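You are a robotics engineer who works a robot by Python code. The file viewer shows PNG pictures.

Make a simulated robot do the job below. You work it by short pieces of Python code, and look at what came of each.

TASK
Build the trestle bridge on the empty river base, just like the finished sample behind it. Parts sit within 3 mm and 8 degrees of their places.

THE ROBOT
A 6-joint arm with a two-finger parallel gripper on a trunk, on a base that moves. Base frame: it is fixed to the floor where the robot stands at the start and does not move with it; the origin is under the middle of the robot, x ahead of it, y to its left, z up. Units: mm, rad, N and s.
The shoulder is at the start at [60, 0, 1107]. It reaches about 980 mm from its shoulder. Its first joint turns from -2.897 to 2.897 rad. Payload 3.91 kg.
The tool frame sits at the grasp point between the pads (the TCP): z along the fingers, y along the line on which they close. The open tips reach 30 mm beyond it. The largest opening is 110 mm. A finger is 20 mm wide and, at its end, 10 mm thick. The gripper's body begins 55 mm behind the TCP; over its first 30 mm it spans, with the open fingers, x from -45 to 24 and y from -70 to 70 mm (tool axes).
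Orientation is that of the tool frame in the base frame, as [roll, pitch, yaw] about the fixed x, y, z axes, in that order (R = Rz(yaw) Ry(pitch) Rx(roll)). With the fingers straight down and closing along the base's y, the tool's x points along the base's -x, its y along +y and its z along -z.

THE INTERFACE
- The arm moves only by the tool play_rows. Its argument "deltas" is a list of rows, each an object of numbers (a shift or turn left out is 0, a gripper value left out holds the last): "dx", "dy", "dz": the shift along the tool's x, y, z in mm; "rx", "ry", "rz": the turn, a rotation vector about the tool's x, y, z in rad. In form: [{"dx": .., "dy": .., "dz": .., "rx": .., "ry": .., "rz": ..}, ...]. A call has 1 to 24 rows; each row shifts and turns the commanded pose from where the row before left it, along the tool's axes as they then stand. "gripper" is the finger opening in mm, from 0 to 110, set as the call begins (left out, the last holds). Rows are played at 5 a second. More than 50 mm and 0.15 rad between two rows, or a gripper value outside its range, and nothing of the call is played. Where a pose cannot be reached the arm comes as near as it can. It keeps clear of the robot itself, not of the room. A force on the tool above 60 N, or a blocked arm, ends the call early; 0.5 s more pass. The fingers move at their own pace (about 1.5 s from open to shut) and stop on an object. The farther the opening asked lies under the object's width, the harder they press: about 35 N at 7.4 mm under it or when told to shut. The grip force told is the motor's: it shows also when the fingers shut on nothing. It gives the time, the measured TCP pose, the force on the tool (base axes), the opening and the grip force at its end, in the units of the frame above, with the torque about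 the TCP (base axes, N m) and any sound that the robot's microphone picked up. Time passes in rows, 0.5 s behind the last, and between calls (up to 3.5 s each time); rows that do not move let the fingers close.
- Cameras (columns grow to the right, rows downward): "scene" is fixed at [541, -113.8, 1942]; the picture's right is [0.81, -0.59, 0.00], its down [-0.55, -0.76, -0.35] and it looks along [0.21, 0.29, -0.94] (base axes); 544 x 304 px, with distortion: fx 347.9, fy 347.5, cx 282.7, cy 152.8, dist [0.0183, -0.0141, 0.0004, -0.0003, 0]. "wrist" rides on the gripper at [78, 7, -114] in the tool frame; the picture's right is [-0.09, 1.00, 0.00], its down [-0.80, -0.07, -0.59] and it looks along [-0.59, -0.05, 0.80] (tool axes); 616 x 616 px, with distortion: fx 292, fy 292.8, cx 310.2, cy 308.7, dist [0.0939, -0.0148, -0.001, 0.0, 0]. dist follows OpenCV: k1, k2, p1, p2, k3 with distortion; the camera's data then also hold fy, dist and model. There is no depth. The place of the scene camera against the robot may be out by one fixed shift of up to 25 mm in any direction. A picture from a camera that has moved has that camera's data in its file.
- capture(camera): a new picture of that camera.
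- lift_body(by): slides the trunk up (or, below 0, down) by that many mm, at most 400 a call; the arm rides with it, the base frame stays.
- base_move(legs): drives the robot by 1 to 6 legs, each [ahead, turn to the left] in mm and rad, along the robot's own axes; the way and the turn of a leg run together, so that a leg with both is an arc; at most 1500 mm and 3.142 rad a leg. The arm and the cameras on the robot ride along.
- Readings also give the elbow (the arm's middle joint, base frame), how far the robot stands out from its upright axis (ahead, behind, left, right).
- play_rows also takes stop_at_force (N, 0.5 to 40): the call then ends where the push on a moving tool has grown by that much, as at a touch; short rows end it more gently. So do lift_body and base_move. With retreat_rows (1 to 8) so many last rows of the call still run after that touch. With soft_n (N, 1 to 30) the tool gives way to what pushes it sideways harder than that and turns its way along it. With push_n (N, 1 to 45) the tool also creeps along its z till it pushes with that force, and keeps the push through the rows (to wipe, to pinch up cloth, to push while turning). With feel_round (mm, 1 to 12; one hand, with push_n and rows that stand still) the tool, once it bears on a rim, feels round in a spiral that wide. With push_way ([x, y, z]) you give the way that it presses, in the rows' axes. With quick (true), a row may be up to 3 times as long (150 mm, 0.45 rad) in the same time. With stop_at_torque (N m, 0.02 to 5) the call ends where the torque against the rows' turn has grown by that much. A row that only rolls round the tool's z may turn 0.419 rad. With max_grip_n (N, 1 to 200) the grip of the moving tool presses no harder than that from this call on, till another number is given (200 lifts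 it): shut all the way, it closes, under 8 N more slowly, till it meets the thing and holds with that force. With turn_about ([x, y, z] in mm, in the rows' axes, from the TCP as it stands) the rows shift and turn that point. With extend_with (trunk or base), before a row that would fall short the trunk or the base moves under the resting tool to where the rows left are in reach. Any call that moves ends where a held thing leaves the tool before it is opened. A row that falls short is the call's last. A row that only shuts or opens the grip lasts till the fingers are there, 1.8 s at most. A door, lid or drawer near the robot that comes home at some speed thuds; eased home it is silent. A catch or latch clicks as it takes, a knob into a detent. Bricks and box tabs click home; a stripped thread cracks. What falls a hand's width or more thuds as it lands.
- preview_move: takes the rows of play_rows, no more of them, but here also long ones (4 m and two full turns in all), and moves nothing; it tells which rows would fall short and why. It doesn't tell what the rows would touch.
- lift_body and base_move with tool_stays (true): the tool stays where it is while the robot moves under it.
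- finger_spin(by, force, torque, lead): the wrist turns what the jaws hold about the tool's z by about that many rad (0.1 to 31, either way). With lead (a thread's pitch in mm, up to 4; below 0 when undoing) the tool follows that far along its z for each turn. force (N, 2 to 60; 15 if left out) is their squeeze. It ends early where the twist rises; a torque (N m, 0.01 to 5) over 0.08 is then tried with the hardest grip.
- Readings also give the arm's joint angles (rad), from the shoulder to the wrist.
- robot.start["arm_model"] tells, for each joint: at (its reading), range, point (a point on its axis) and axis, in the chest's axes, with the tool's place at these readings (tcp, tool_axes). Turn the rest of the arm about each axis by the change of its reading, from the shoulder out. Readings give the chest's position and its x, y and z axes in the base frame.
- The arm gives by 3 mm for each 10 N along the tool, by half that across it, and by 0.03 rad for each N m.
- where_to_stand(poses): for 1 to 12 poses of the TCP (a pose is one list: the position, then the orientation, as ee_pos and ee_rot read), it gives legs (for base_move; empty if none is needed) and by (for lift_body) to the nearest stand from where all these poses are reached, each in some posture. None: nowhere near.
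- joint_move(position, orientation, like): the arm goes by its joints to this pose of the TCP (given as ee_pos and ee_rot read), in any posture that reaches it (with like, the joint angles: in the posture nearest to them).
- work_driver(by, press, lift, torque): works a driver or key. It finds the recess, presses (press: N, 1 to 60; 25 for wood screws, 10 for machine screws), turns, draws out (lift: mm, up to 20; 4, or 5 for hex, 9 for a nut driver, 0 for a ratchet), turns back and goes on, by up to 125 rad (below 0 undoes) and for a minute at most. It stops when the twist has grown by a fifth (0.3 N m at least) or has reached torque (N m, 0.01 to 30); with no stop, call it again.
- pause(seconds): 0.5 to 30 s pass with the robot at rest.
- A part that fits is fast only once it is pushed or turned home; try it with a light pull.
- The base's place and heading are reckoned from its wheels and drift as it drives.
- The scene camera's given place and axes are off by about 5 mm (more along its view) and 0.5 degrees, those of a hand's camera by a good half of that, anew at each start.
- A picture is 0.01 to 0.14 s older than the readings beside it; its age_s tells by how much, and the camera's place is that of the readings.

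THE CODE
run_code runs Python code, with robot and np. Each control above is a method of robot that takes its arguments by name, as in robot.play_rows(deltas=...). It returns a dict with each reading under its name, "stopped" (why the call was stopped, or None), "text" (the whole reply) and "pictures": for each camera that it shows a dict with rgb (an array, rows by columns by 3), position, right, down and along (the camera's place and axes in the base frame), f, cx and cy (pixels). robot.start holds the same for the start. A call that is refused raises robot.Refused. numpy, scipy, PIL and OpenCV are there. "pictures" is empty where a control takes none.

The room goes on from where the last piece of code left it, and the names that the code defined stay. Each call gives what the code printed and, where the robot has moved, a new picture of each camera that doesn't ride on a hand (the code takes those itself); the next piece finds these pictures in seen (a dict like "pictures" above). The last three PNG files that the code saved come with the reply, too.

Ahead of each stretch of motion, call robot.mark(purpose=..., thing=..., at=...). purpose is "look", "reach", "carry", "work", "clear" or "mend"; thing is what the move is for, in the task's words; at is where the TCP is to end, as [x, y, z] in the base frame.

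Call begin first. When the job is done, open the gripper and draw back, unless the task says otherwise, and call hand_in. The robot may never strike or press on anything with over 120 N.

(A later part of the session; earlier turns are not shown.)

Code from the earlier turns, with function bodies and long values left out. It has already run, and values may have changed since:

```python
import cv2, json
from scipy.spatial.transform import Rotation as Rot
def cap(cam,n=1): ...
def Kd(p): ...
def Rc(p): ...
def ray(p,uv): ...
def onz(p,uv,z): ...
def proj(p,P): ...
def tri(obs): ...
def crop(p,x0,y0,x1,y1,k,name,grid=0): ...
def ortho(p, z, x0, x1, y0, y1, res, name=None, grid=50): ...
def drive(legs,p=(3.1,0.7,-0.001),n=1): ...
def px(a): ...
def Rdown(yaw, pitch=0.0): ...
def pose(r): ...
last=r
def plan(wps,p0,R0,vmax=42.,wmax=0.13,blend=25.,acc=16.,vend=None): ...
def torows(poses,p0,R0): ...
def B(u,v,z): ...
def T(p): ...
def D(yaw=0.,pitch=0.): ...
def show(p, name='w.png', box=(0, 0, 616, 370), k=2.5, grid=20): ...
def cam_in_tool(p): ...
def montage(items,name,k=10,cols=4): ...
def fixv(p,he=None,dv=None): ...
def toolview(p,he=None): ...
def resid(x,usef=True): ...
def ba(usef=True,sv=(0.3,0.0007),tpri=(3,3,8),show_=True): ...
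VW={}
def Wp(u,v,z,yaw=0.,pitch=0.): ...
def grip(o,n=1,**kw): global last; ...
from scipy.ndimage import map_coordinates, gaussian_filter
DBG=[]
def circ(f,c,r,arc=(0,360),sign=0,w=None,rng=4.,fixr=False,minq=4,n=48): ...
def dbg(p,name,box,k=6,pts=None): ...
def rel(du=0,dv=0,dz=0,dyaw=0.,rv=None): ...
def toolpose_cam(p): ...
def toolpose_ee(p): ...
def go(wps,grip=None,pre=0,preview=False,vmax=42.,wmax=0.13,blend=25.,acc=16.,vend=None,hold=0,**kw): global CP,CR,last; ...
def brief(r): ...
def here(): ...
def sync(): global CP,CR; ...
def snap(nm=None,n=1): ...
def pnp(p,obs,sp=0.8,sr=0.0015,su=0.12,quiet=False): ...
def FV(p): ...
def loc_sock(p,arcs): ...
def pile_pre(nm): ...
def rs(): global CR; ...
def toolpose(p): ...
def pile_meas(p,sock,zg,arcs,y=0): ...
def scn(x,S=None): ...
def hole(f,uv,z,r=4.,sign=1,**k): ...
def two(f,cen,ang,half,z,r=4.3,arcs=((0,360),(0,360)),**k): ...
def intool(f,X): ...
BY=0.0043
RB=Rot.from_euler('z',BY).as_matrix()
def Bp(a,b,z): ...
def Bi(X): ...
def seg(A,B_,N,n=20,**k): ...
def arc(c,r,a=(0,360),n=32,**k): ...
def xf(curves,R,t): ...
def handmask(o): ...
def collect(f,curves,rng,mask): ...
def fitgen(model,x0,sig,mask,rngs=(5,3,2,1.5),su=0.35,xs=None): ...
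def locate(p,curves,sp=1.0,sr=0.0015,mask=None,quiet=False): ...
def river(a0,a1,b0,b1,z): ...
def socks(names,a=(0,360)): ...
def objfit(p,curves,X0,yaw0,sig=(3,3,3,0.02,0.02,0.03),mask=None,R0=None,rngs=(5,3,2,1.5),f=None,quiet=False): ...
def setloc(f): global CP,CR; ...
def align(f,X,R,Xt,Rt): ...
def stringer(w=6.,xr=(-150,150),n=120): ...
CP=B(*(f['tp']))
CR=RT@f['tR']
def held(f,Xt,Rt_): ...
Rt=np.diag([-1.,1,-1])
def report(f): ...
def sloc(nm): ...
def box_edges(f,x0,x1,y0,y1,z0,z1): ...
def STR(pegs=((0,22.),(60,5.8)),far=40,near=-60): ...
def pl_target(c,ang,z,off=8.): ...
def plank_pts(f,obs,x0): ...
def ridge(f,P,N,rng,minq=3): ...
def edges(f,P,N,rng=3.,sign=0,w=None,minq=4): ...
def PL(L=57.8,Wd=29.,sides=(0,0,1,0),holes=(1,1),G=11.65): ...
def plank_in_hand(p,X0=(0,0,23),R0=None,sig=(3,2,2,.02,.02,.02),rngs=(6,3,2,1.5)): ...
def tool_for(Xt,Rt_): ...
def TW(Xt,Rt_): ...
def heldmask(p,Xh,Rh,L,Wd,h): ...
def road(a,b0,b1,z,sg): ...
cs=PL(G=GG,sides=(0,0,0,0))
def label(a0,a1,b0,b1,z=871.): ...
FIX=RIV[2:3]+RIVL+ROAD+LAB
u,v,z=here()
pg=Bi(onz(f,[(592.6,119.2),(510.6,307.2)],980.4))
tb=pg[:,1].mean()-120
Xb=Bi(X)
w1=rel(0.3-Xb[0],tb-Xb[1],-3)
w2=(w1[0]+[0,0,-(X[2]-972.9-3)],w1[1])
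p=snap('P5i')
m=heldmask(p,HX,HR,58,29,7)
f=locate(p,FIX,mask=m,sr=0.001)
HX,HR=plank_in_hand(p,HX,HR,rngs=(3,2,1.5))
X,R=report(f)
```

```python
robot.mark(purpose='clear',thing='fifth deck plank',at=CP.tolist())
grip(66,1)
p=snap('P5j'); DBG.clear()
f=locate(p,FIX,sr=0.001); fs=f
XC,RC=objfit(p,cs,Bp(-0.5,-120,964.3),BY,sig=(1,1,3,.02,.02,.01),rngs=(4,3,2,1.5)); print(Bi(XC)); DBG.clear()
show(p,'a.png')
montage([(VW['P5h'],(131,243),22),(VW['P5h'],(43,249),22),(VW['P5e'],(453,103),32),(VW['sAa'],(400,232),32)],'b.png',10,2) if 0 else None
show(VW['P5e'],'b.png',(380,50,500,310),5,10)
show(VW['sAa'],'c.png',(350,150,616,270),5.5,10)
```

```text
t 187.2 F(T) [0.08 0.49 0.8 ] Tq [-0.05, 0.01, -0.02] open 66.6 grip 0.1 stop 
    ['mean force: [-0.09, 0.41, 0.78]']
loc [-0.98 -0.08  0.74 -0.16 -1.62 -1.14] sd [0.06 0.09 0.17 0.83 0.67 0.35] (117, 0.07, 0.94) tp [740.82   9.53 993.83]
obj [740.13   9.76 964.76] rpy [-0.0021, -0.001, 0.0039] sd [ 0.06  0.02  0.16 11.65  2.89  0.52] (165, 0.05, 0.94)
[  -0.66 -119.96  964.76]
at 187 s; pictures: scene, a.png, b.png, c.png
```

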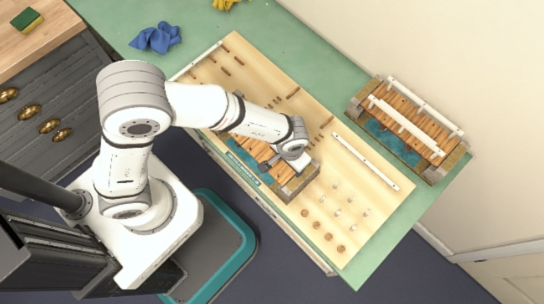

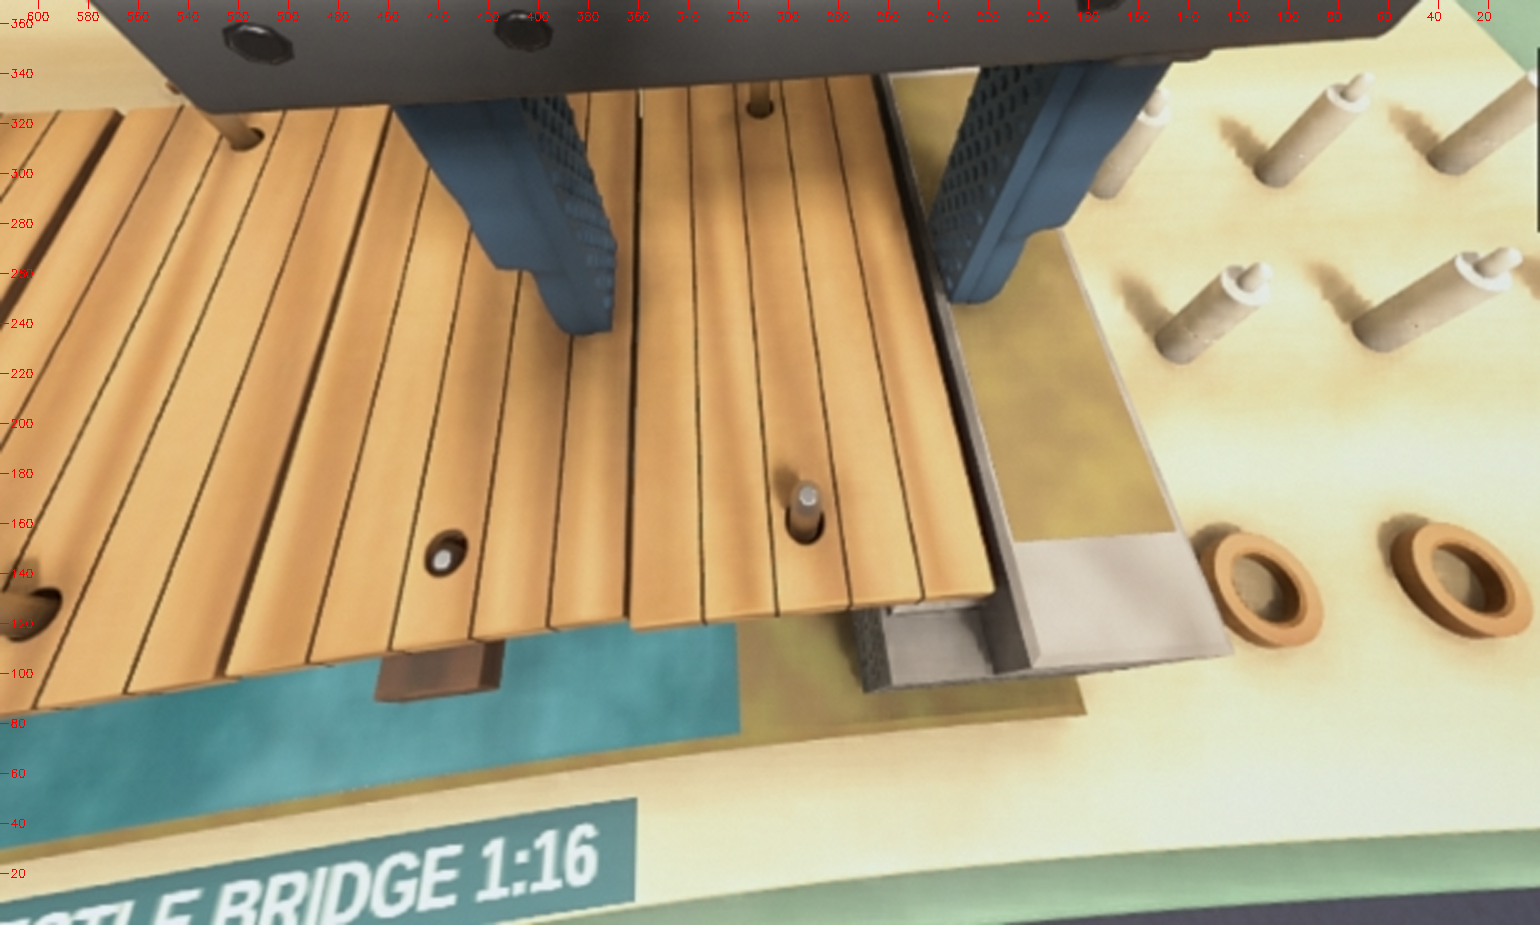

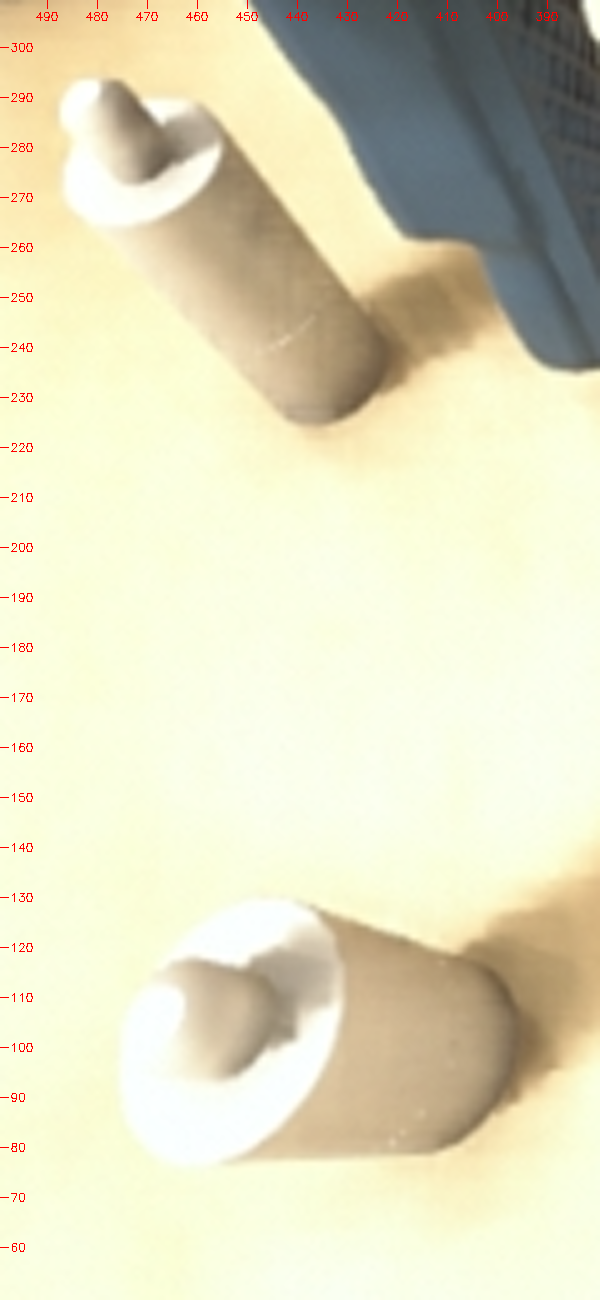

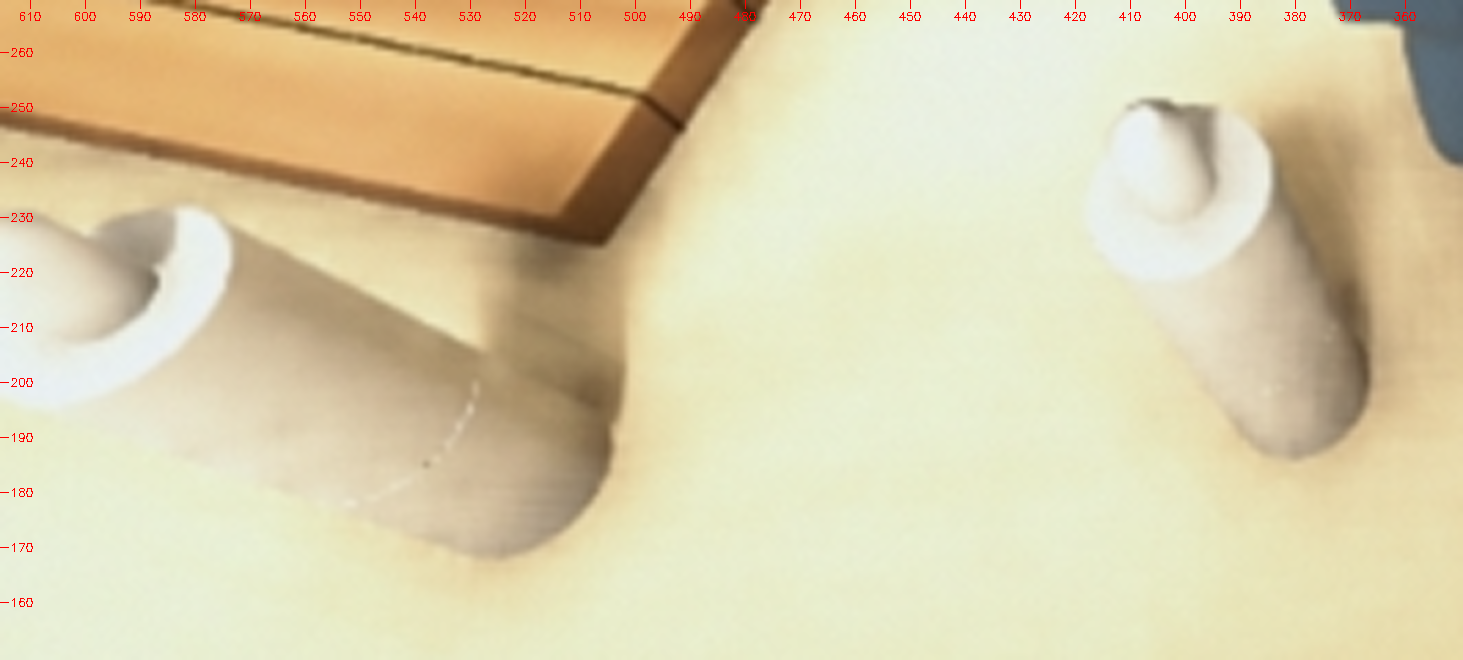

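```python
def postcurves(camdir,r=6.,h=44.,top=True):
    c=[arc((0,0,0),r,(camdir-65,camdir+65),n=20,minq=3)]
    if top: c.append(arc((0,0,h),r,(camdir-75,camdir+75),n=20,minq=2,sign=-1))
    return c
POST={}
for vn in('P5h','P5j','P5e','P5d','p4h','sAa','W3'):
    g=FV(vn); DBG.clear()
    for i,u0 in enumerate((752.5,814.5)):
        for j,v0 in enumerate((-120,-182,-244)):
            c=np.array([u0,v0,870.5]); d_=g['position']-c; cd=np.degrees(np.arctan2(d_[1],d_[0]))
            uv=proj(g,[c,c+[0,0,44]]); mk=handmask(VW[vn]['r']['opening'])
            if (uv<15).any() or (uv>600).any() or mk[int(uv[0,1]),int(uv[0,0])] or mk[int(uv[1,1]),int(uv[1,0])] or d_@g['along']>-60: continue
            try: x,sd,q=fitgen(lambda x:(g,xf(postcurves(cd,x[2],x[3]),np.eye(3),np.array([x[0],x[1],870.5]))),[u0,v0,6,44],[2,2,.3,1],mk,rngs=(4,3,2,1.5))
            except Exception as e: continue
            print(vn,i,j,x,q); POST.setdefault((i,j),[]).append(x)
DBG.clear()
```

```text
P5h 0 0 [ 753.47 -120.9     5.89   43.57] (40, 0.08, 0.98)
P5h 0 1 [ 753.76 -183.06    5.81   43.74] (39, 0.06, 1.0)
P5h 1 1 [ 815.76 -182.96    5.74   43.78] (40, 0.06, 1.0)
P5h 1 2 [ 816.09 -245.35    5.88   43.85] (40, 0.08, 1.0)
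P5j 0 0 [ 753.4  -120.64    5.77   43.76] (40, 0.05, 0.98)
P5j 0 1 [ 753.75 -182.85    5.75   43.79] (40, 0.06, 1.0)
P5j 1 1 [ 815.74 -182.85    5.79   43.8 ] (40, 0.05, 1.0)
P5e 1 0 [ 815.9  -120.25    6.06   43.78] (33, 0.13, 0.94)
P5e 1 1 [ 816.39 -182.56    5.85   44.11] (31, 0.14, 1.0)
P5d 0 0 [ 753.79 -121.61    5.73   44.36] (30, 0.07, 1.0)
P5d 1 0 [ 816.11 -120.96    6.07   44.07] (39, 0.07, 1.0)
P5d 1 1 [ 816.38 -183.51    6.1    43.33] (35, 0.14, 0.89)
p4h 0 2 [ 755.63 -245.27    6.07   43.64] (38, 0.05, 0.95)
p4h 1 2 [ 817.71 -244.97    6.11   43.64] (35, 0.07, 0.97)
sAa 1 1 [ 815.69 -181.65    5.9    43.77] (39, 0.07, 0.97)
sAa 1 2 [ 816.11 -243.49    5.96   43.65] (40, 0.06, 1.0)
W3 0 0 [ 752.79 -119.79    5.72   42.93] (39, 0.1, 0.79)
W3 0 2 [ 753.49 -243.9     5.85   43.65] (40, 0.08, 1.0)
at 187 s; pictures: none, as the robot has not moved
```

```python
POSTXY={(i,j):(u0+0.15*j,v0+0.2*i) for i,u0 in enumerate((753.2,815.4)) for j,v0 in enumerate((-120.5,-182.5,-244.5))}
def post_fit(p,X0,R0=None,sig=(4,4,0.7,.004,.004,.001),rngs=(6,4,2,1.5)):
    cv=postcurves(180)
    cv=[cv[0],arc((0,0,44),6,(130,230),n=20,minq=2,sign=-1)]
    m=handmask(max(p['r']['opening'],12)+3)
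    X_,R_=objfit(p,cv,X0,0,sig=sig,R0=Rt if R0 is None else R0,rngs=rngs,f=toolview(p),mask=m); return X_,R_
def post_reach(ij,nm,via):
    global HX,HR
    u0,v0=POSTXY[ij]
    robot.mark(purpose='reach',thing=nm,at=B(u0,v0,923.5).tolist())
    go(via+[Wp(u0,v0,985),Wp(u0,v0,923.5)],grip=30,blend=18,vend=8,hold=2)
    p=snap(); f=fixv(p); DBG.clear()
    HX,HR=post_fit(p,intool(f,[u0,v0,870.5]),f['tR'].T); dbg(p,'a.png',(240,190,370,320),5); return p,f
setloc(fs); u,v,z=here()
robot.mark(purpose='reach',thing='first post',at=B(753,-120.5,923.5).tolist())
p,f=post_reach((0,0),'first post',[Wp(u,v,1020),Wp(750,-90,1020)])
```

```text
t 189.6 F(T) [0.41 0.04 0.1 ] Tq [0.0, -0.01, -0.03] open 30.3 grip 0.1 stop 
    ['mean force: [0.02, 0.03, -0.04]']
    T [ 754.51 -119.4   921.8 ] err [ 1.31  1.1  -1.7 ] [-0.0026, 0.002, 0.0046]
obj [ 1.14 -0.   52.03] rpy [-3.1414, 0.0063, -3.1374] sd [0.25 0.08 0.62 2.19 2.31 1.  ] (40, 0.07, 0.98)
at 190 s; pictures: scene, a.png
```

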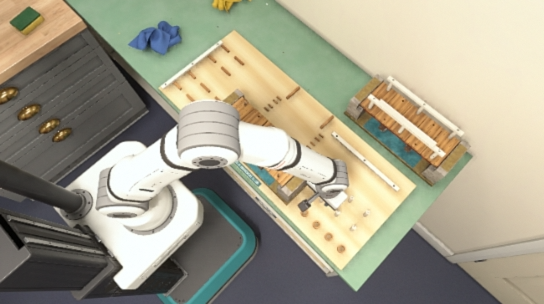

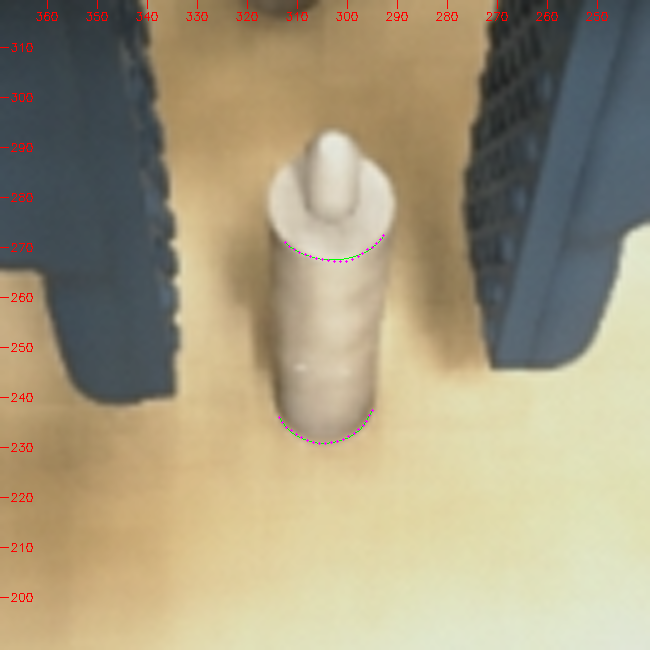

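```python
def post_grip(f):
    global HX,HR
    setloc(f)
    if abs(HX[1]-0.2)>0.8: go([(CP+CR@[0,HX[1]-0.2,0],CR)],hold=1)
    grip(4,1); assert 8<last['opening']<12.5 and last['grasp_force']>10
    p=snap(); DBG.clear(); HX,HR=post_fit(p,[HX[0],0.2,HX[2]],HR,sig=(2,1,0.3,.004,.006,.001),rngs=(3,2,1.5)); f=fixv(p); setloc(f)
def post_carry(a,b,nm):
    u,v,z=here(); t=lambda a,b,z: (B(*(Bp(a,b,z)-Rt@HX)),D(BY))
    robot.mark(purpose='carry',thing=nm,at=t(a,b,964.4)[0].tolist())
    wp=[Wp(u,v,1010),(B(u,v+35,1050),D())]
    if b>-100: wp+=[t(a*0.3,b-70,997)]
    go(wp+[t(a,b,998),t(a,b,986)],vmax=36,acc=11,blend=14,vend=6,hold=2)
    assert not last['stopped']
    return snap()
def postmask(p):
    m=handmask(p['r']['opening']); tv=toolview(p); P=[HX+HR@np.array([x,y,z]) for x in(-7,7) for y in(-7,7) for z in(-1,52)]
    cv2.fillConvexPoly(m,cv2.convexHull(proj(tv,P).astype(np.int32)),1); return m
post_grip(f)
p=post_carry(46,119.5,'first post onto the far left peg'); VW['po1']=p
DBG.clear(); m=postmask(p); f=locate(p,FIX,mask=m,sr=0.001)
HX,HR=post_fit(p,HX,HR,sig=(1,1,0.3,.004,.006,.001),rngs=(3,2,1.5)); X,R=report(f); dbg(p,'a.png',(0,0,616,370),2.5); show(p,'b.png',(270,200,340,300),10,10)
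```

```text
t 190.4 F(T) [-0.12  0.53  0.8 ] Tq [0.05, 0.0, -0.01] open 10.4 grip 21.2 stop 
    ['mean force: [-0.43, 0.03, 0.09]']
obj [ 1.51  0.29 52.09] rpy [-3.1396, 0.0132, -3.1374] sd [0.13 0.08 0.3  2.65 2.35 1.  ] (36, 0.13, 0.81)
t 194.5 F(T) [ 0.05 -0.31  0.9 ] Tq [0.04, -0.01, -0.01] open 10.4 grip 34.4 stop 
    ['mean force: [0.0, -0.37, -0.46]']
    T [ 788.95  249.27 1039.9 ] err [1.67 0.15 1.81] [-0.0016, 0.002, -0.0087]
loc [-1.78 -0.51  1.38  0.09  0.22 -0.12] sd [0.19 0.11 0.36 0.99 0.98 0.74] (67, 0.08, 1.0) tp [ 787.26  248.41 1041.58]
obj [ 1.39  0.17 52.14] rpy [-3.1371, 0.0182, -3.1374] sd [0.13 0.08 0.29 2.93 2.46 1.  ] (34, 0.11, 0.88)
held at [ 46.03 118.6  989.45] rpy [0.0031, -0.0169, -0.0128]
at 195 s; pictures: scene, a.png, b.png
```

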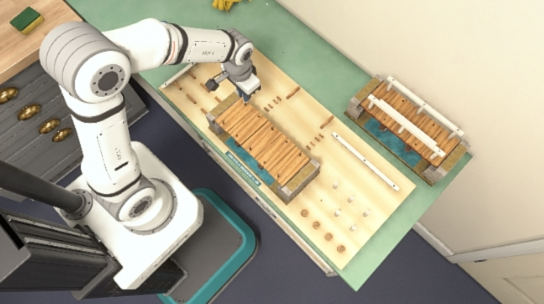

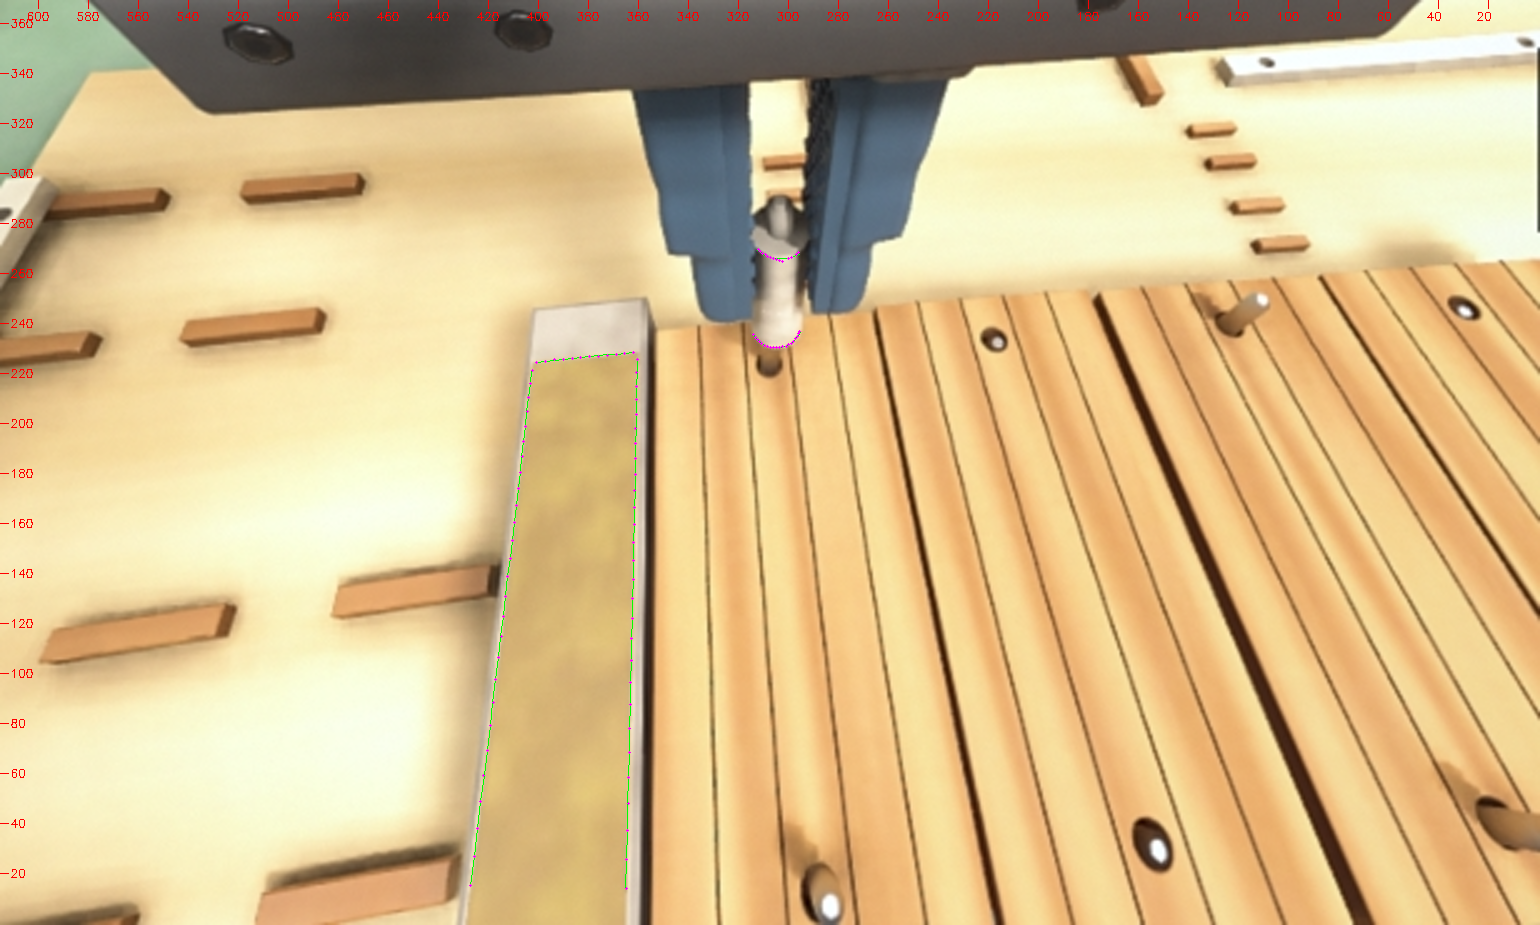

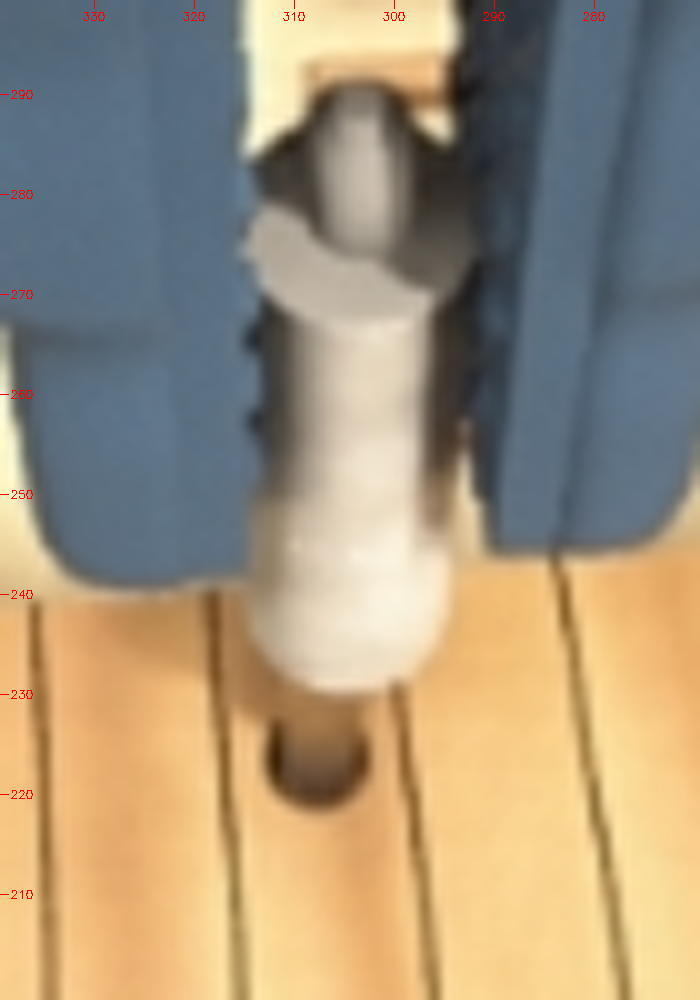

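```python
def post_fit(p,X0,R0=None,sig=(4,4,0.7,.001,.001,.001),rngs=(6,4,2,1.5)):
    cv=[arc((0,0,0),5.9,(105,255),n=30,minq=3)]
    m=handmask(max(p['r']['opening'],12)+3)
    return objfit(p,cv,X0,0,sig=sig,R0=Rt if R0 is None else R0,rngs=rngs,f=toolview(p),mask=m)
def tip(f,X0,r=1.45,rng=3):
    # bright flat tip of a steel peg: centroid of the brightest neutral blob
    uv=proj(f,X0); x0,y0=int(round(uv[0])),int(round(uv[1])); h=9
    if min(x0,y0)<h or max(x0,y0)>615-h: return None
    im=f['rgb'][y0-h:y0+h+1,x0-h:x0+h+1].astype(float)[...,2]
    from scipy.ndimage import label as lab
    s=gaussian_filter(im,0.8); j=np.unravel_index(s.argmax(),s.shape); th=(s.max()+np.percentile(s,50))/2+0.12*(s.max()-np.percentile(s,50))
    Lb,_=lab(im>th); mk=Lb==Lb[j]; yy,xx=np.nonzero(mk)
    return np.array([x0-h+xx.mean(),y0-h+yy.mean()])
def pegs_seen(p,f,lst):
    mk=handmask(p['r']['opening'])
    for a,b in lst:
        z=980.4 if round(b/60)%2==0 else 962.6
        uv=proj(f,Bp(a,b,z))
        if not(9<uv[0]<606 and 9<uv[1]<340) or mk[int(uv[1]),int(uv[0])]: continue
        t=tip(f,Bp(a,b,z)); 
        if t is not None: print('peg',a,b,Bi(onz(f,t,z))[:2]-[a,b])
p=VW['po1']; DBG.clear(); f=FV(p); HR=Rt@Rot.from_rotvec([0,-0.008,0]).as_matrix()
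HX,HR=post_fit(p,HX,HR,sig=(1,1,0.2,.001,.001,.001),rngs=(3,2,1.5)); X,R=report(f)
pegs_seen(p,f,[(46,0),(46,60),(46,-60),(-46,60)])
print('near left tip',Bi(onz(f,(283.2,7),980.4)),'hole',Bi(circ(f,Bp(45.5,120.5,964.4),3.3,arc=(90,270),sign=1,fixr=True,rng=2)))
```

```text
obj [ 1.52  0.19 52.14] rpy [-3.1416, 0.008, -3.1416] sd [0.09 0.06 0.2  1.   1.   1.  ] (30, 0.06, 1.0)
held at [ 45.9  118.62 989.45] rpy [-0.0013, -0.0067, -0.0086]
peg 46 0 [ 0.45 -1.56]
peg 46 60 [ 0.7  -1.49]
peg 46 -60 [ 1.17 -3.52]
peg -46 60 [-0.55 -1.47]
near left tip [-46.51 119.58 980.4 ] hole [ 45.5  120.19 964.4 ]
at 195 s; pictures: none, as the robot has not moved
```

```python
DK=np.array([[-0.66,-119.96,-0.0004],[1.23,-59.9,0.0048],[0.68,-0.1,0.003],[1.3,60.8,0.001],[-0.6,120.9,-0.004]])
def deckloc(p,mask,extra=(),sp=1.0,sr=0.001,upd=False):
    c_long=[arc((s*46,0,0),3.3,(100,260),n=14,sign=1) for s in(-1,1)]+cs[2:]
    def model(x):
        cv=list(FIX)+list(extra)
        for i in range(5):
            q=DK[i]+x[6+3*i:9+3*i]; cv+=xf(cs if i%2 else cs[2:],Rot.from_euler('z',BY+q[2]).as_matrix(),Bp(q[0],q[1],964.4))
        return fixv(p,None,x[:6]),cv
    x,sd,q=fitgen(model,np.zeros(21),[sp]*3+[sr]*3+[0.5,0.5,0.004]*5,mask,rngs=(4,2.5,1.5,1.5)); p['dv']=x[:6]; f=FV(p)
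    print('loc',x[:6]*[1,1,1,1e3,1e3,1e3],'sd',sd[:6]*[1,1,1,1e3,1e3,1e3],q,'tp',f['tp'],'\n  planks',(DK+x[6:].reshape(5,3))[:,:2].ravel())
    p['dk']=DK+x[6:].reshape(5,3)
    return f
import time; t0=time.time()
DBG.clear(); f=deckloc(p,postmask(p)); X,R=report(f); print(time.time()-t0)
pegs_seen(p,f,[(46,0),(46,60),(46,-60),(-46,60)])
print('near left tip',Bi(onz(f,(283.2,7),980.4)),'hole',Bi(circ(f,Bp(45.5,120.5,964.4),3.3,arc=(90,270),sign=1,fixr=True,rng=2)))
dbg(p,'a.png',(0,0,616,370),2.5)
```

```text
loc [-1.27 -0.28 -0.03  1.13 -0.13 -0.21] sd [0.13 0.1  0.12 0.76 0.92 0.7 ] (527, 0.07, 0.99) tp [ 787.77  248.64 1040.17] 
  planks [  -0.66 -119.96    1.32  -60.59    0.68   -0.81    1.13   60.8    -0.6
  120.73]
held at [ 46.43 118.9  988.03] rpy [-0.0003, -0.007, -0.0087]
1.8914308547973633
peg 46 0 [ 0.35 -0.11]
peg 46 60 [ 0.69 -0.64]
peg 46 -60 [ 1.1 -1.6]
peg -46 60 [ 0.15 -0.57]
near left tip [-45.78 119.95 980.4 ] hole [ 45.55 120.55 964.4 ]
at 195 s; pictures: a.png
```

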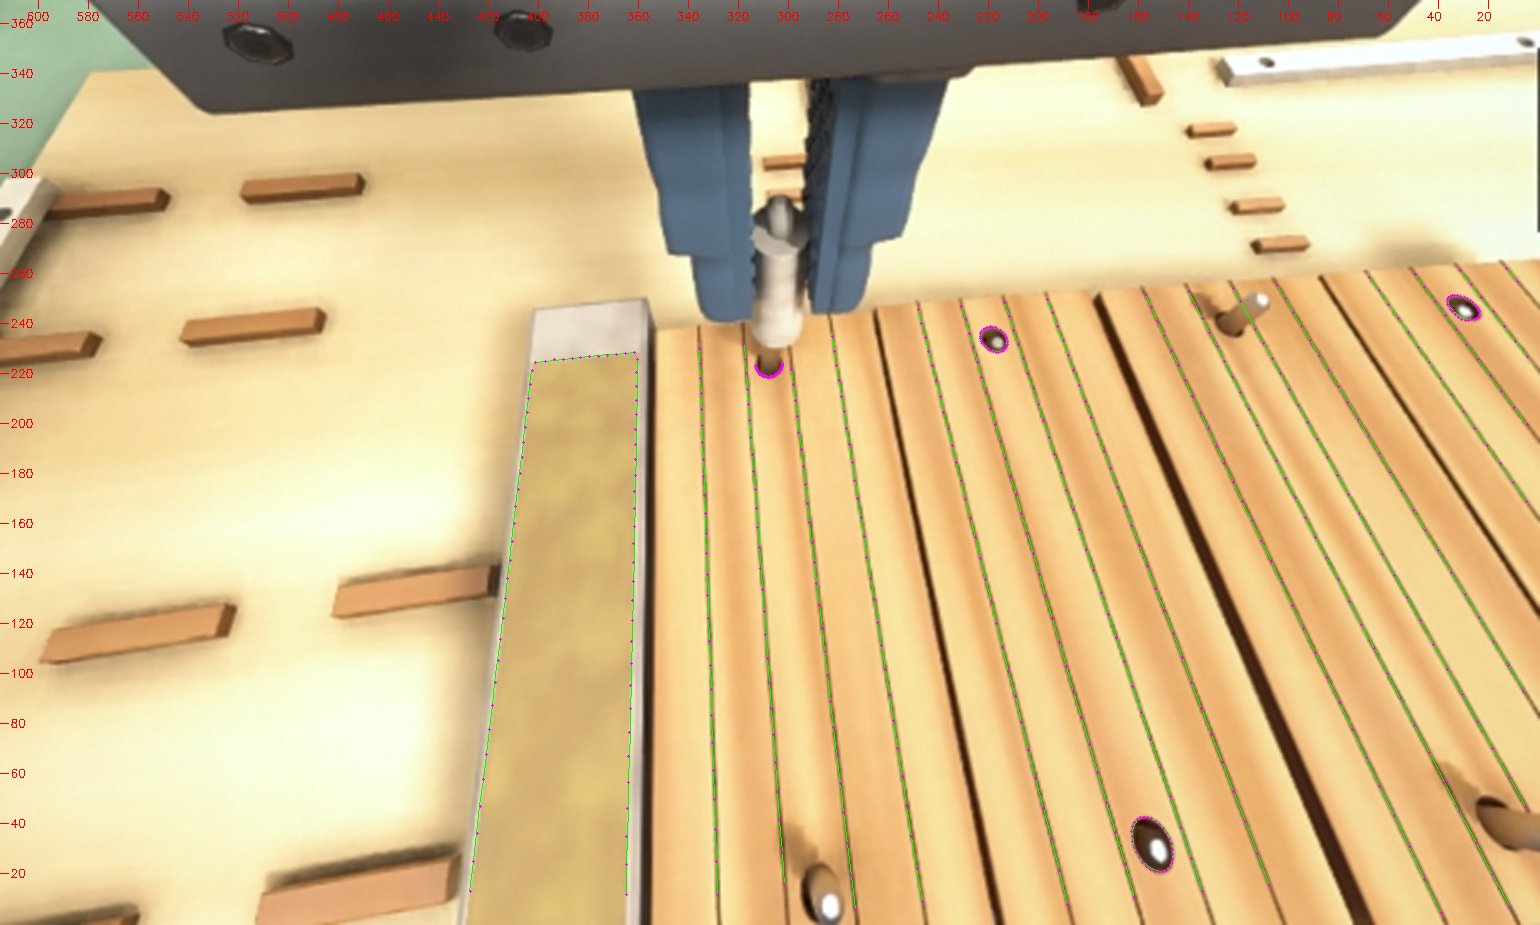

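```python
def post_set(f,X,a,b):
    global HX,HR
    setloc(f); d_=Bp(a,b,0)-X
    w1=rel(d_[0],d_[1],-3); w2=(w1[0]+[0,0,-(X[2]-964.4-3)-2.5],w1[1])
    go([w1,w2],vmax=4,blend=2,acc=4,stop_at_force=6,hold=1)
    p=snap(); DBG.clear(); f=deckloc(p,postmask(p)); DBG.clear()
    HX,HR=post_fit(p,HX,HR,sig=(1,1,0.1,.001,.001,.001),rngs=(3,2,1.5)); X,R=report(f); dbg(p,'a.png',(250,190,370,310),5); return p,f,X
p,f,X=post_set(f,X,46.1,119.9)
```

```text
t 196.7 F(T) [0.03 0.2  2.4 ] Tq [0.0, 0.02, 0.06] open 10.4 grip 35.3 stop stopped in row 8: the force on the tool changed by as much as was aske
    T [ 786.71  249.83 1018.4 ] err [-0.73  0.19  0.  ] [-0.0013, 0.001, 0.0]
loc [ 0.43  0.07 -0.26  1.08 -0.04  0.72] sd [0.11 0.08 0.1  0.74 0.92 0.68] (439, 0.07, 0.98) tp [ 787.13  249.09 1017.63] 
  planks [  -0.66 -119.96    1.31  -60.71    0.68   -1.07    0.83   60.47   -0.6
  120.51]
obj [ 1.5   0.24 52.14] rpy [-3.1416, 0.008, -3.1416] sd [0.07 0.07 0.1  1.   1.   1.  ] (29, 0.11, 0.97)
held at [ 45.78 119.45 965.49] rpy [0.0005, -0.0063, -0.0084]
at 197 s; pictures: scene, a.png
```

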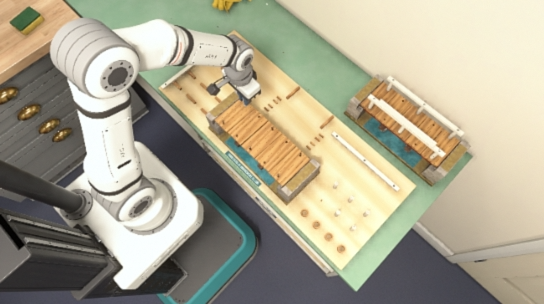

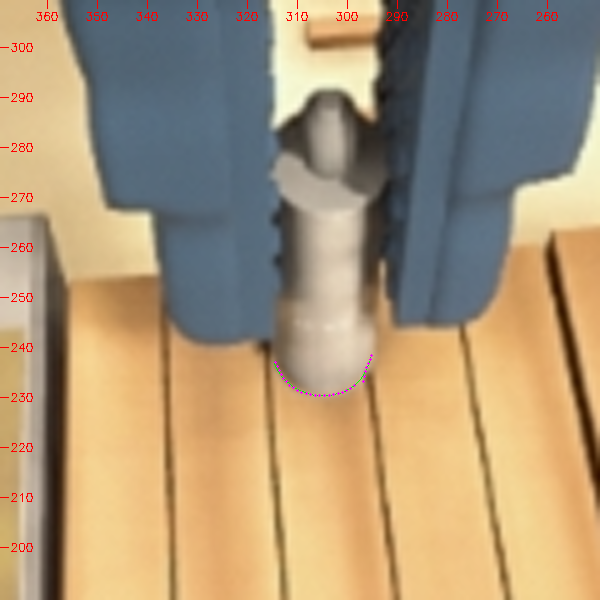

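```python
def post_reach(ij,nm,f):
    global HX,HR
    setloc(f); u,v,z=here(); u0,v0=POSTXY[ij]
    robot.mark(purpose='reach',thing=nm,at=B(u0,v0,923.5).tolist())
    go([Wp(u,v,1060),Wp(u0,v0+45,1050),Wp(u0,v0,1000),Wp(u0,v0,923.5)],grip=30,pre=1,blend=14,vend=8,hold=2)
    p=snap(); f=fixv(p); DBG.clear()
    HX,HR=post_fit(p,intool(f,[u0,v0,870.5]),f['tR'].T,sig=(4,4,0.3,.001,.001,.001)); dbg(p,'a.png',(240,190,370,320),4); return p,f
def post_grip(f):
    global HX,HR
    setloc(f)
    if abs(HX[1]-0.2)>1.0 or abs(HX[0])>3: go([(CP+CR@[HX[0] if abs(HX[0])>3 else 0,HX[1]-0.2,0],CR)],hold=1)
    z0=fixv(snap())['tp'][2]-870.5
    grip(0,1); assert 8<last['opening']<12.5 and last['grasp_force']>10
    p=snap(); f=fixv(p); z0=(z0+f['tp'][2]-870.5+HX[2])/3; DBG.clear(); HX,HR=post_fit(p,[HX[0] if abs(HX[0])<=3 else 0,0.2,z0],HR,sig=(2,1,0.2,.001,.001,.001),rngs=(4,3,2,1.5)); setloc(f)
p,f=post_reach((0,1),'second post',f)
```

```text
t 201.4 F(T) [-0.83 -1.39  0.1 ] Tq [0.02, -0.04, 0.03] open 30.5 grip 0.0 stop 
    ['mean force: [-0.24, -0.23, -0.18]']
    T [ 756.38 -180.76  924.5 ] err [3.03 1.74 1.  ] [0.0006, 0.0, 0.0036]
obj [ 2.49 -0.67 53.49] rpy [3.14, -0.0003, -3.1372] sd [0.12 0.07 0.3  1.   1.   1.  ] (30, 0.08, 1.0)
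at 201 s; pictures: scene, a.png
```

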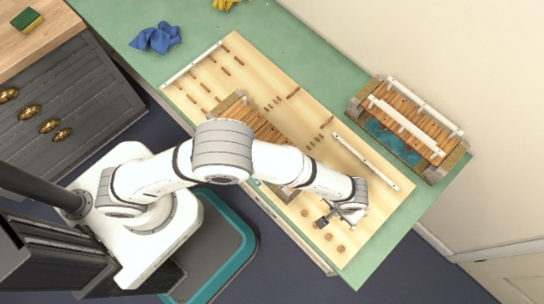

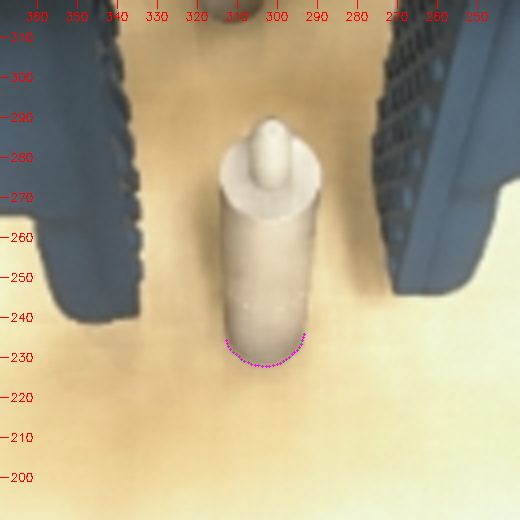

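```python
def post_hover(a,b,nm,lst):
    global HX,HR
    p=post_carry(a,b,nm); DBG.clear(); f=deckloc(p,postmask(p)); DBG.clear()
    HX,HR=post_fit(p,HX,HR,sig=(1,1,0.1,.001,.001,.001),rngs=(3,2,1.5)); X,R=report(f)
    pegs_seen(p,f,lst); h_=circ(f,Bp(a,b,964.4),3.3,arc=(90,270),sign=1,fixr=True,rng=3); print('hole',None if h_ is None else Bi(h_))
    dbg(p,'a.png',(0,0,616,370),2.5); return p,f,X
post_grip(f)
p,f,X=post_hover(-45.8,119.9,'second post onto the near left peg',[(-46,0),(-46,60),(46,0)])
```

```text
t 202.2 F(T) [ 0.04 -1.02  0.8 ] Tq [-0.04, -0.04, -0.03] open 10.7 grip 34.8 stop 
    ['mean force: [0.16, -0.21, 0.04]']
obj [ 2.42  0.22 53.43] rpy [3.14, -0.0003, -3.1372] sd [0.09 0.07 0.2  1.   1.   1.  ] (30, 0.07, 1.0)
t 206.7 F(T) [0.35 0.96 0.  ] Tq [0.0, -0.02, -0.01] open 10.7 grip 35.3 stop 
    ['mean force: [0.03, 0.0, -0.01]']
    T [ 694.04  249.1  1037.8 ] err [-2.35 -0.11 -1.63] [0.0006, 0.0, -0.0007]
loc [-0.81 -0.16  0.26 -0.1   0.85  0.18] sd [0.11 0.12 0.16 0.72 0.69 0.37] (544, 0.07, 0.98) tp [ 694.17  248.95 1037.37] 
  planks [  -0.66 -120.61    1.04  -60.54    0.68   -0.76    0.69   60.82   -0.6
  120.77]
obj [ 2.32 -0.01 53.43] rpy [3.14, -0.0003, -3.1372] sd [0.07 0.07 0.1  1.   1.   1.  ] (29, 0.09, 1.0)
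held at [-47.88 119.5  983.94] rpy [0.0, -0.0004, -0.0046]
peg -46 0 [0.33 0.13]
peg -46 60 [ 0.71 -0.39]
hole [-46.69 121.01 964.4 ]
at 207 s; pictures: scene, a.png
```

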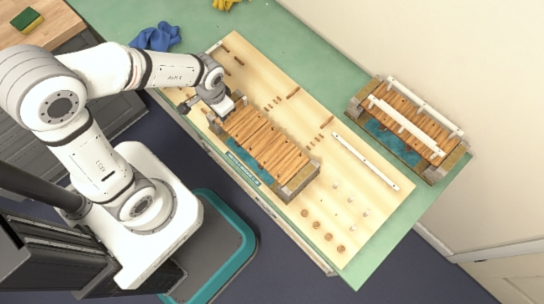

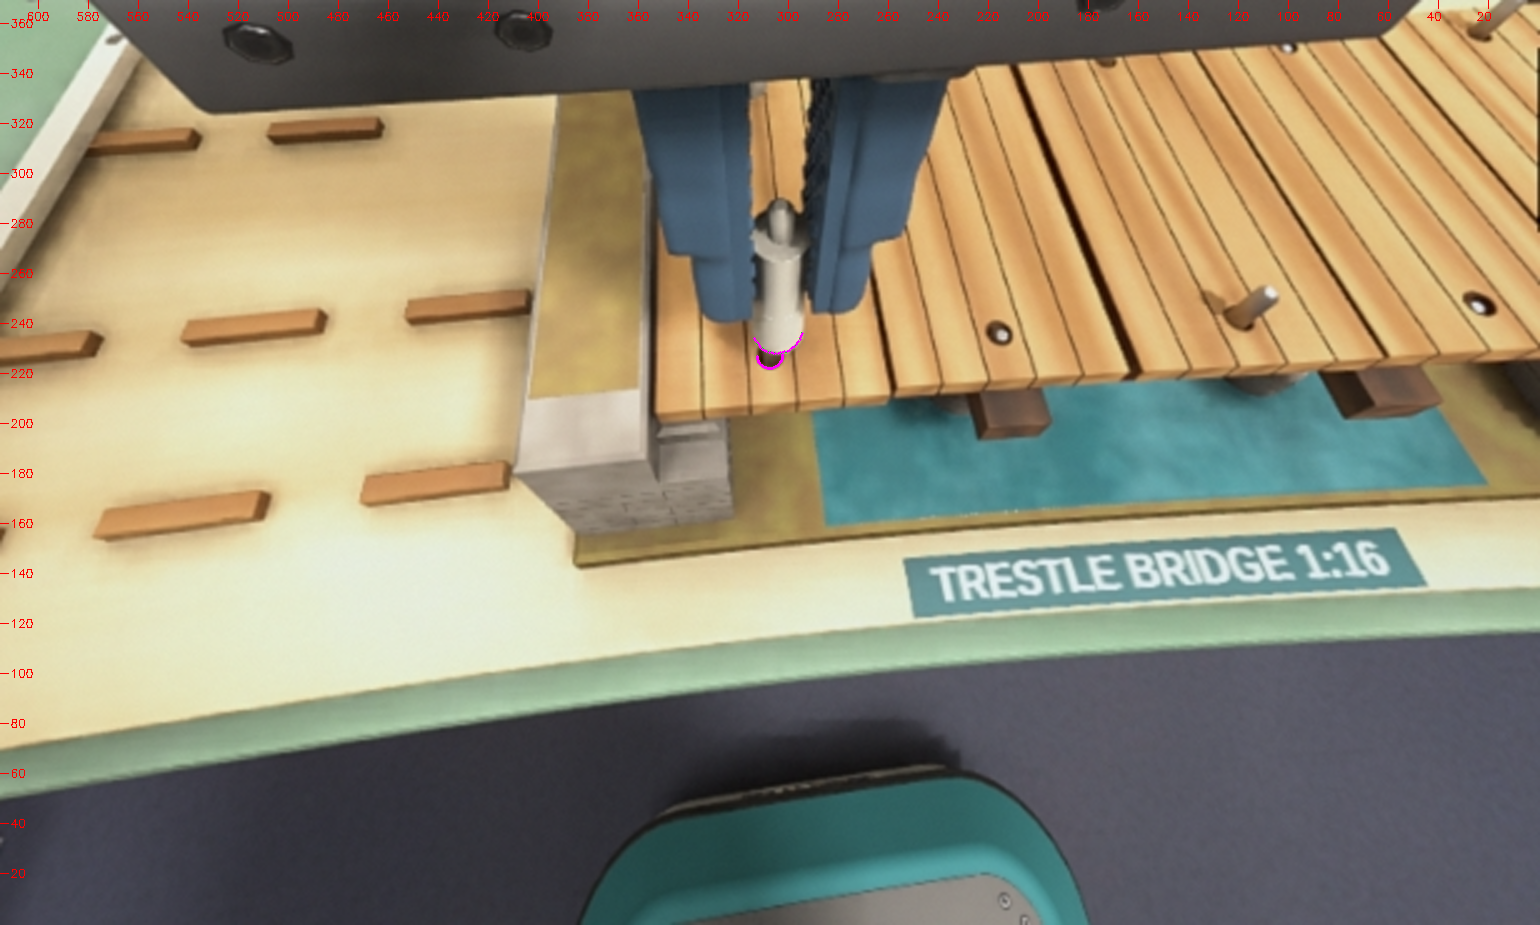

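```python
def post_set(f,X,a,b):
    global HX,HR
    setloc(f); d_=Bp(a,b,0)-X; d1=float(np.clip(X[2]-984,0.3,4))
    w1=rel(d_[0],d_[1],-d1); w2=(w1[0]+[0,0,-(X[2]-964.4-d1)-2.5],w1[1])
    go([w1,w2],vmax=4,blend=1,acc=3,stop_at_force=6,hold=1)
    p=snap(); DBG.clear(); f=deckloc(p,postmask(p)); DBG.clear()
    HX,HR=post_fit(p,HX,HR,sig=(1,1,0.1,.001,.001,.001),rngs=(3,2,1.5)); X,R=report(f); dbg(p,'b.png',(250,190,370,310),4); return p,f,X
p,f,X=post_set(f,X,-45.8,120.1)
assert X[2]<966.3
p,f=post_reach((0,2),'third post',f)
```

```text
t 209.0 F(T) [ 0.33 -0.46  1.3 ] Tq [0.0, 0.01, -0.01] open 10.7 grip 34.8 stop stopped in row 8: the force on the tool changed by as much as was aske
    T [ 696.41  249.33 1016.8 ] err [ 0.16 -0.22  0.  ] [-0.0022, 0.0007, 0.0015]
loc [-0.3   0.03  0.43  0.27  0.6  -0.83] sd [0.1  0.1  0.15 0.71 0.69 0.37] (431, 0.07, 0.99) tp [ 696.85  249.8  1017.02] 
  planks [  -0.66 -120.52    1.23  -60.56    0.68   -0.78    0.75   60.8    -0.6
  120.74]
obj [ 2.27  0.15 53.43] rpy [3.14, -0.0003, -3.1372] sd [0.07 0.07 0.1  1.   1.   1.  ] (28, 0.07, 0.89)
held at [-45.19 120.46 963.59] rpy [-0.0006, 0.0004, -0.0039]
t 213.7 F(T) [ 0.35 -0.36  0.2 ] Tq [-0.01, -0.02, -0.01] open 30.2 grip 0.1 stop 
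    ['mean force: [0.02, 0.41, -0.04]']
    T [ 753.82 -245.77  924.8 ] err [ 0.32 -1.27  1.3 ] [0.0006, 0.0, 0.0056]
obj [-1.44  0.92 54.06] rpy [3.1396, -0.0005, -3.1358] sd [0.13 0.06 0.3  1.   1.   1.  ] (30, 0.06, 1.0)
at 214 s; pictures: scene, b.png, a.png
```

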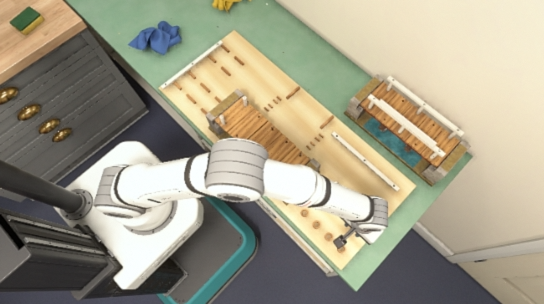

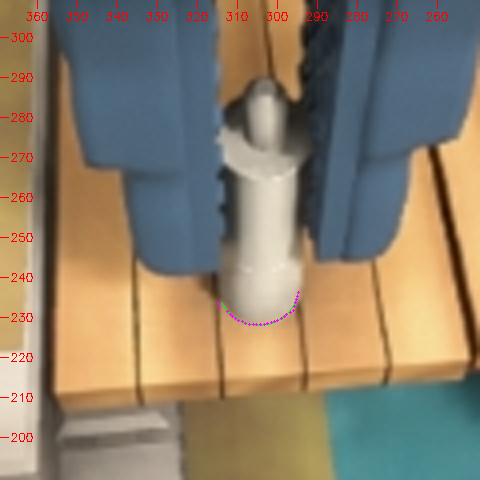

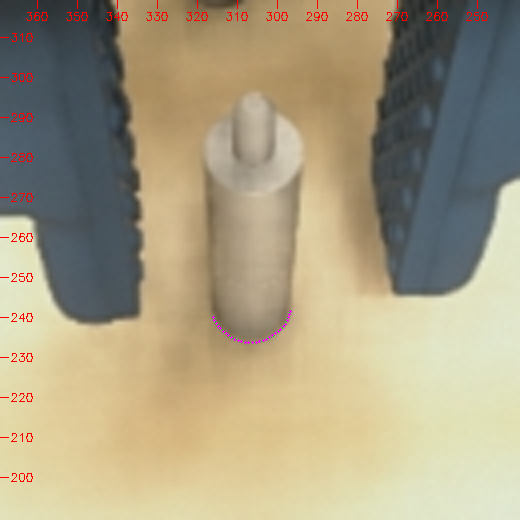

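```python
post_grip(f)
p,f,X=post_hover(-45.7,0.1,'third post onto the near middle peg',[(-46,-120),(-46,60),(-46,-60)])
```

```text
t 214.5 F(T) [-0.78  0.83  0.4 ] Tq [0.01, 0.02, 0.03] open 10.5 grip 35.2 stop 
    ['mean force: [-0.32, 0.19, 0.28]']
obj [-1.2   0.21 54.07] rpy [3.1396, -0.0005, -3.1358] sd [0.1  0.07 0.2  1.   1.   1.  ] (27, 0.09, 1.0)
t 218.6 F(T) [-0.32  0.56 -0.5 ] Tq [-0.02, 0.02, 0.02] open 10.5 grip 35.2 stop 
    ['mean force: [0.21, 0.48, -0.44]']
    T [ 695.74  133.29 1039.1 ] err [ 2.36  3.88 -0.97] [0.0016, 0.0, -0.0027]
loc [-0.16  0.3   0.1   0.15 -0.58 -1.31] sd [0.07 0.12 0.04 0.51 0.47 0.26] (692, 0.07, 0.99) tp [ 694.72  132.9  1038.49] 
  planks [  -0.66 -120.32    0.82  -60.45    0.68   -0.83    0.66   60.6    -0.6
  120.49]
obj [-1.29  0.15 54.07] rpy [3.1396, -0.0005, -3.1358] sd [0.07 0.07 0.1  1.   1.   1.  ] (28, 0.09, 1.0)
held at [-44.22   3.62 984.42] rpy [0.0, -0.0001, -0.0104]
peg -46 -120 [0.2  0.07]
peg -46 60 [0.4  0.39]
peg -46 -60 [ 0.68 -0.54]
hole [-45.7   -0.77 964.4 ]
at 219 s; pictures: scene, a.png
```

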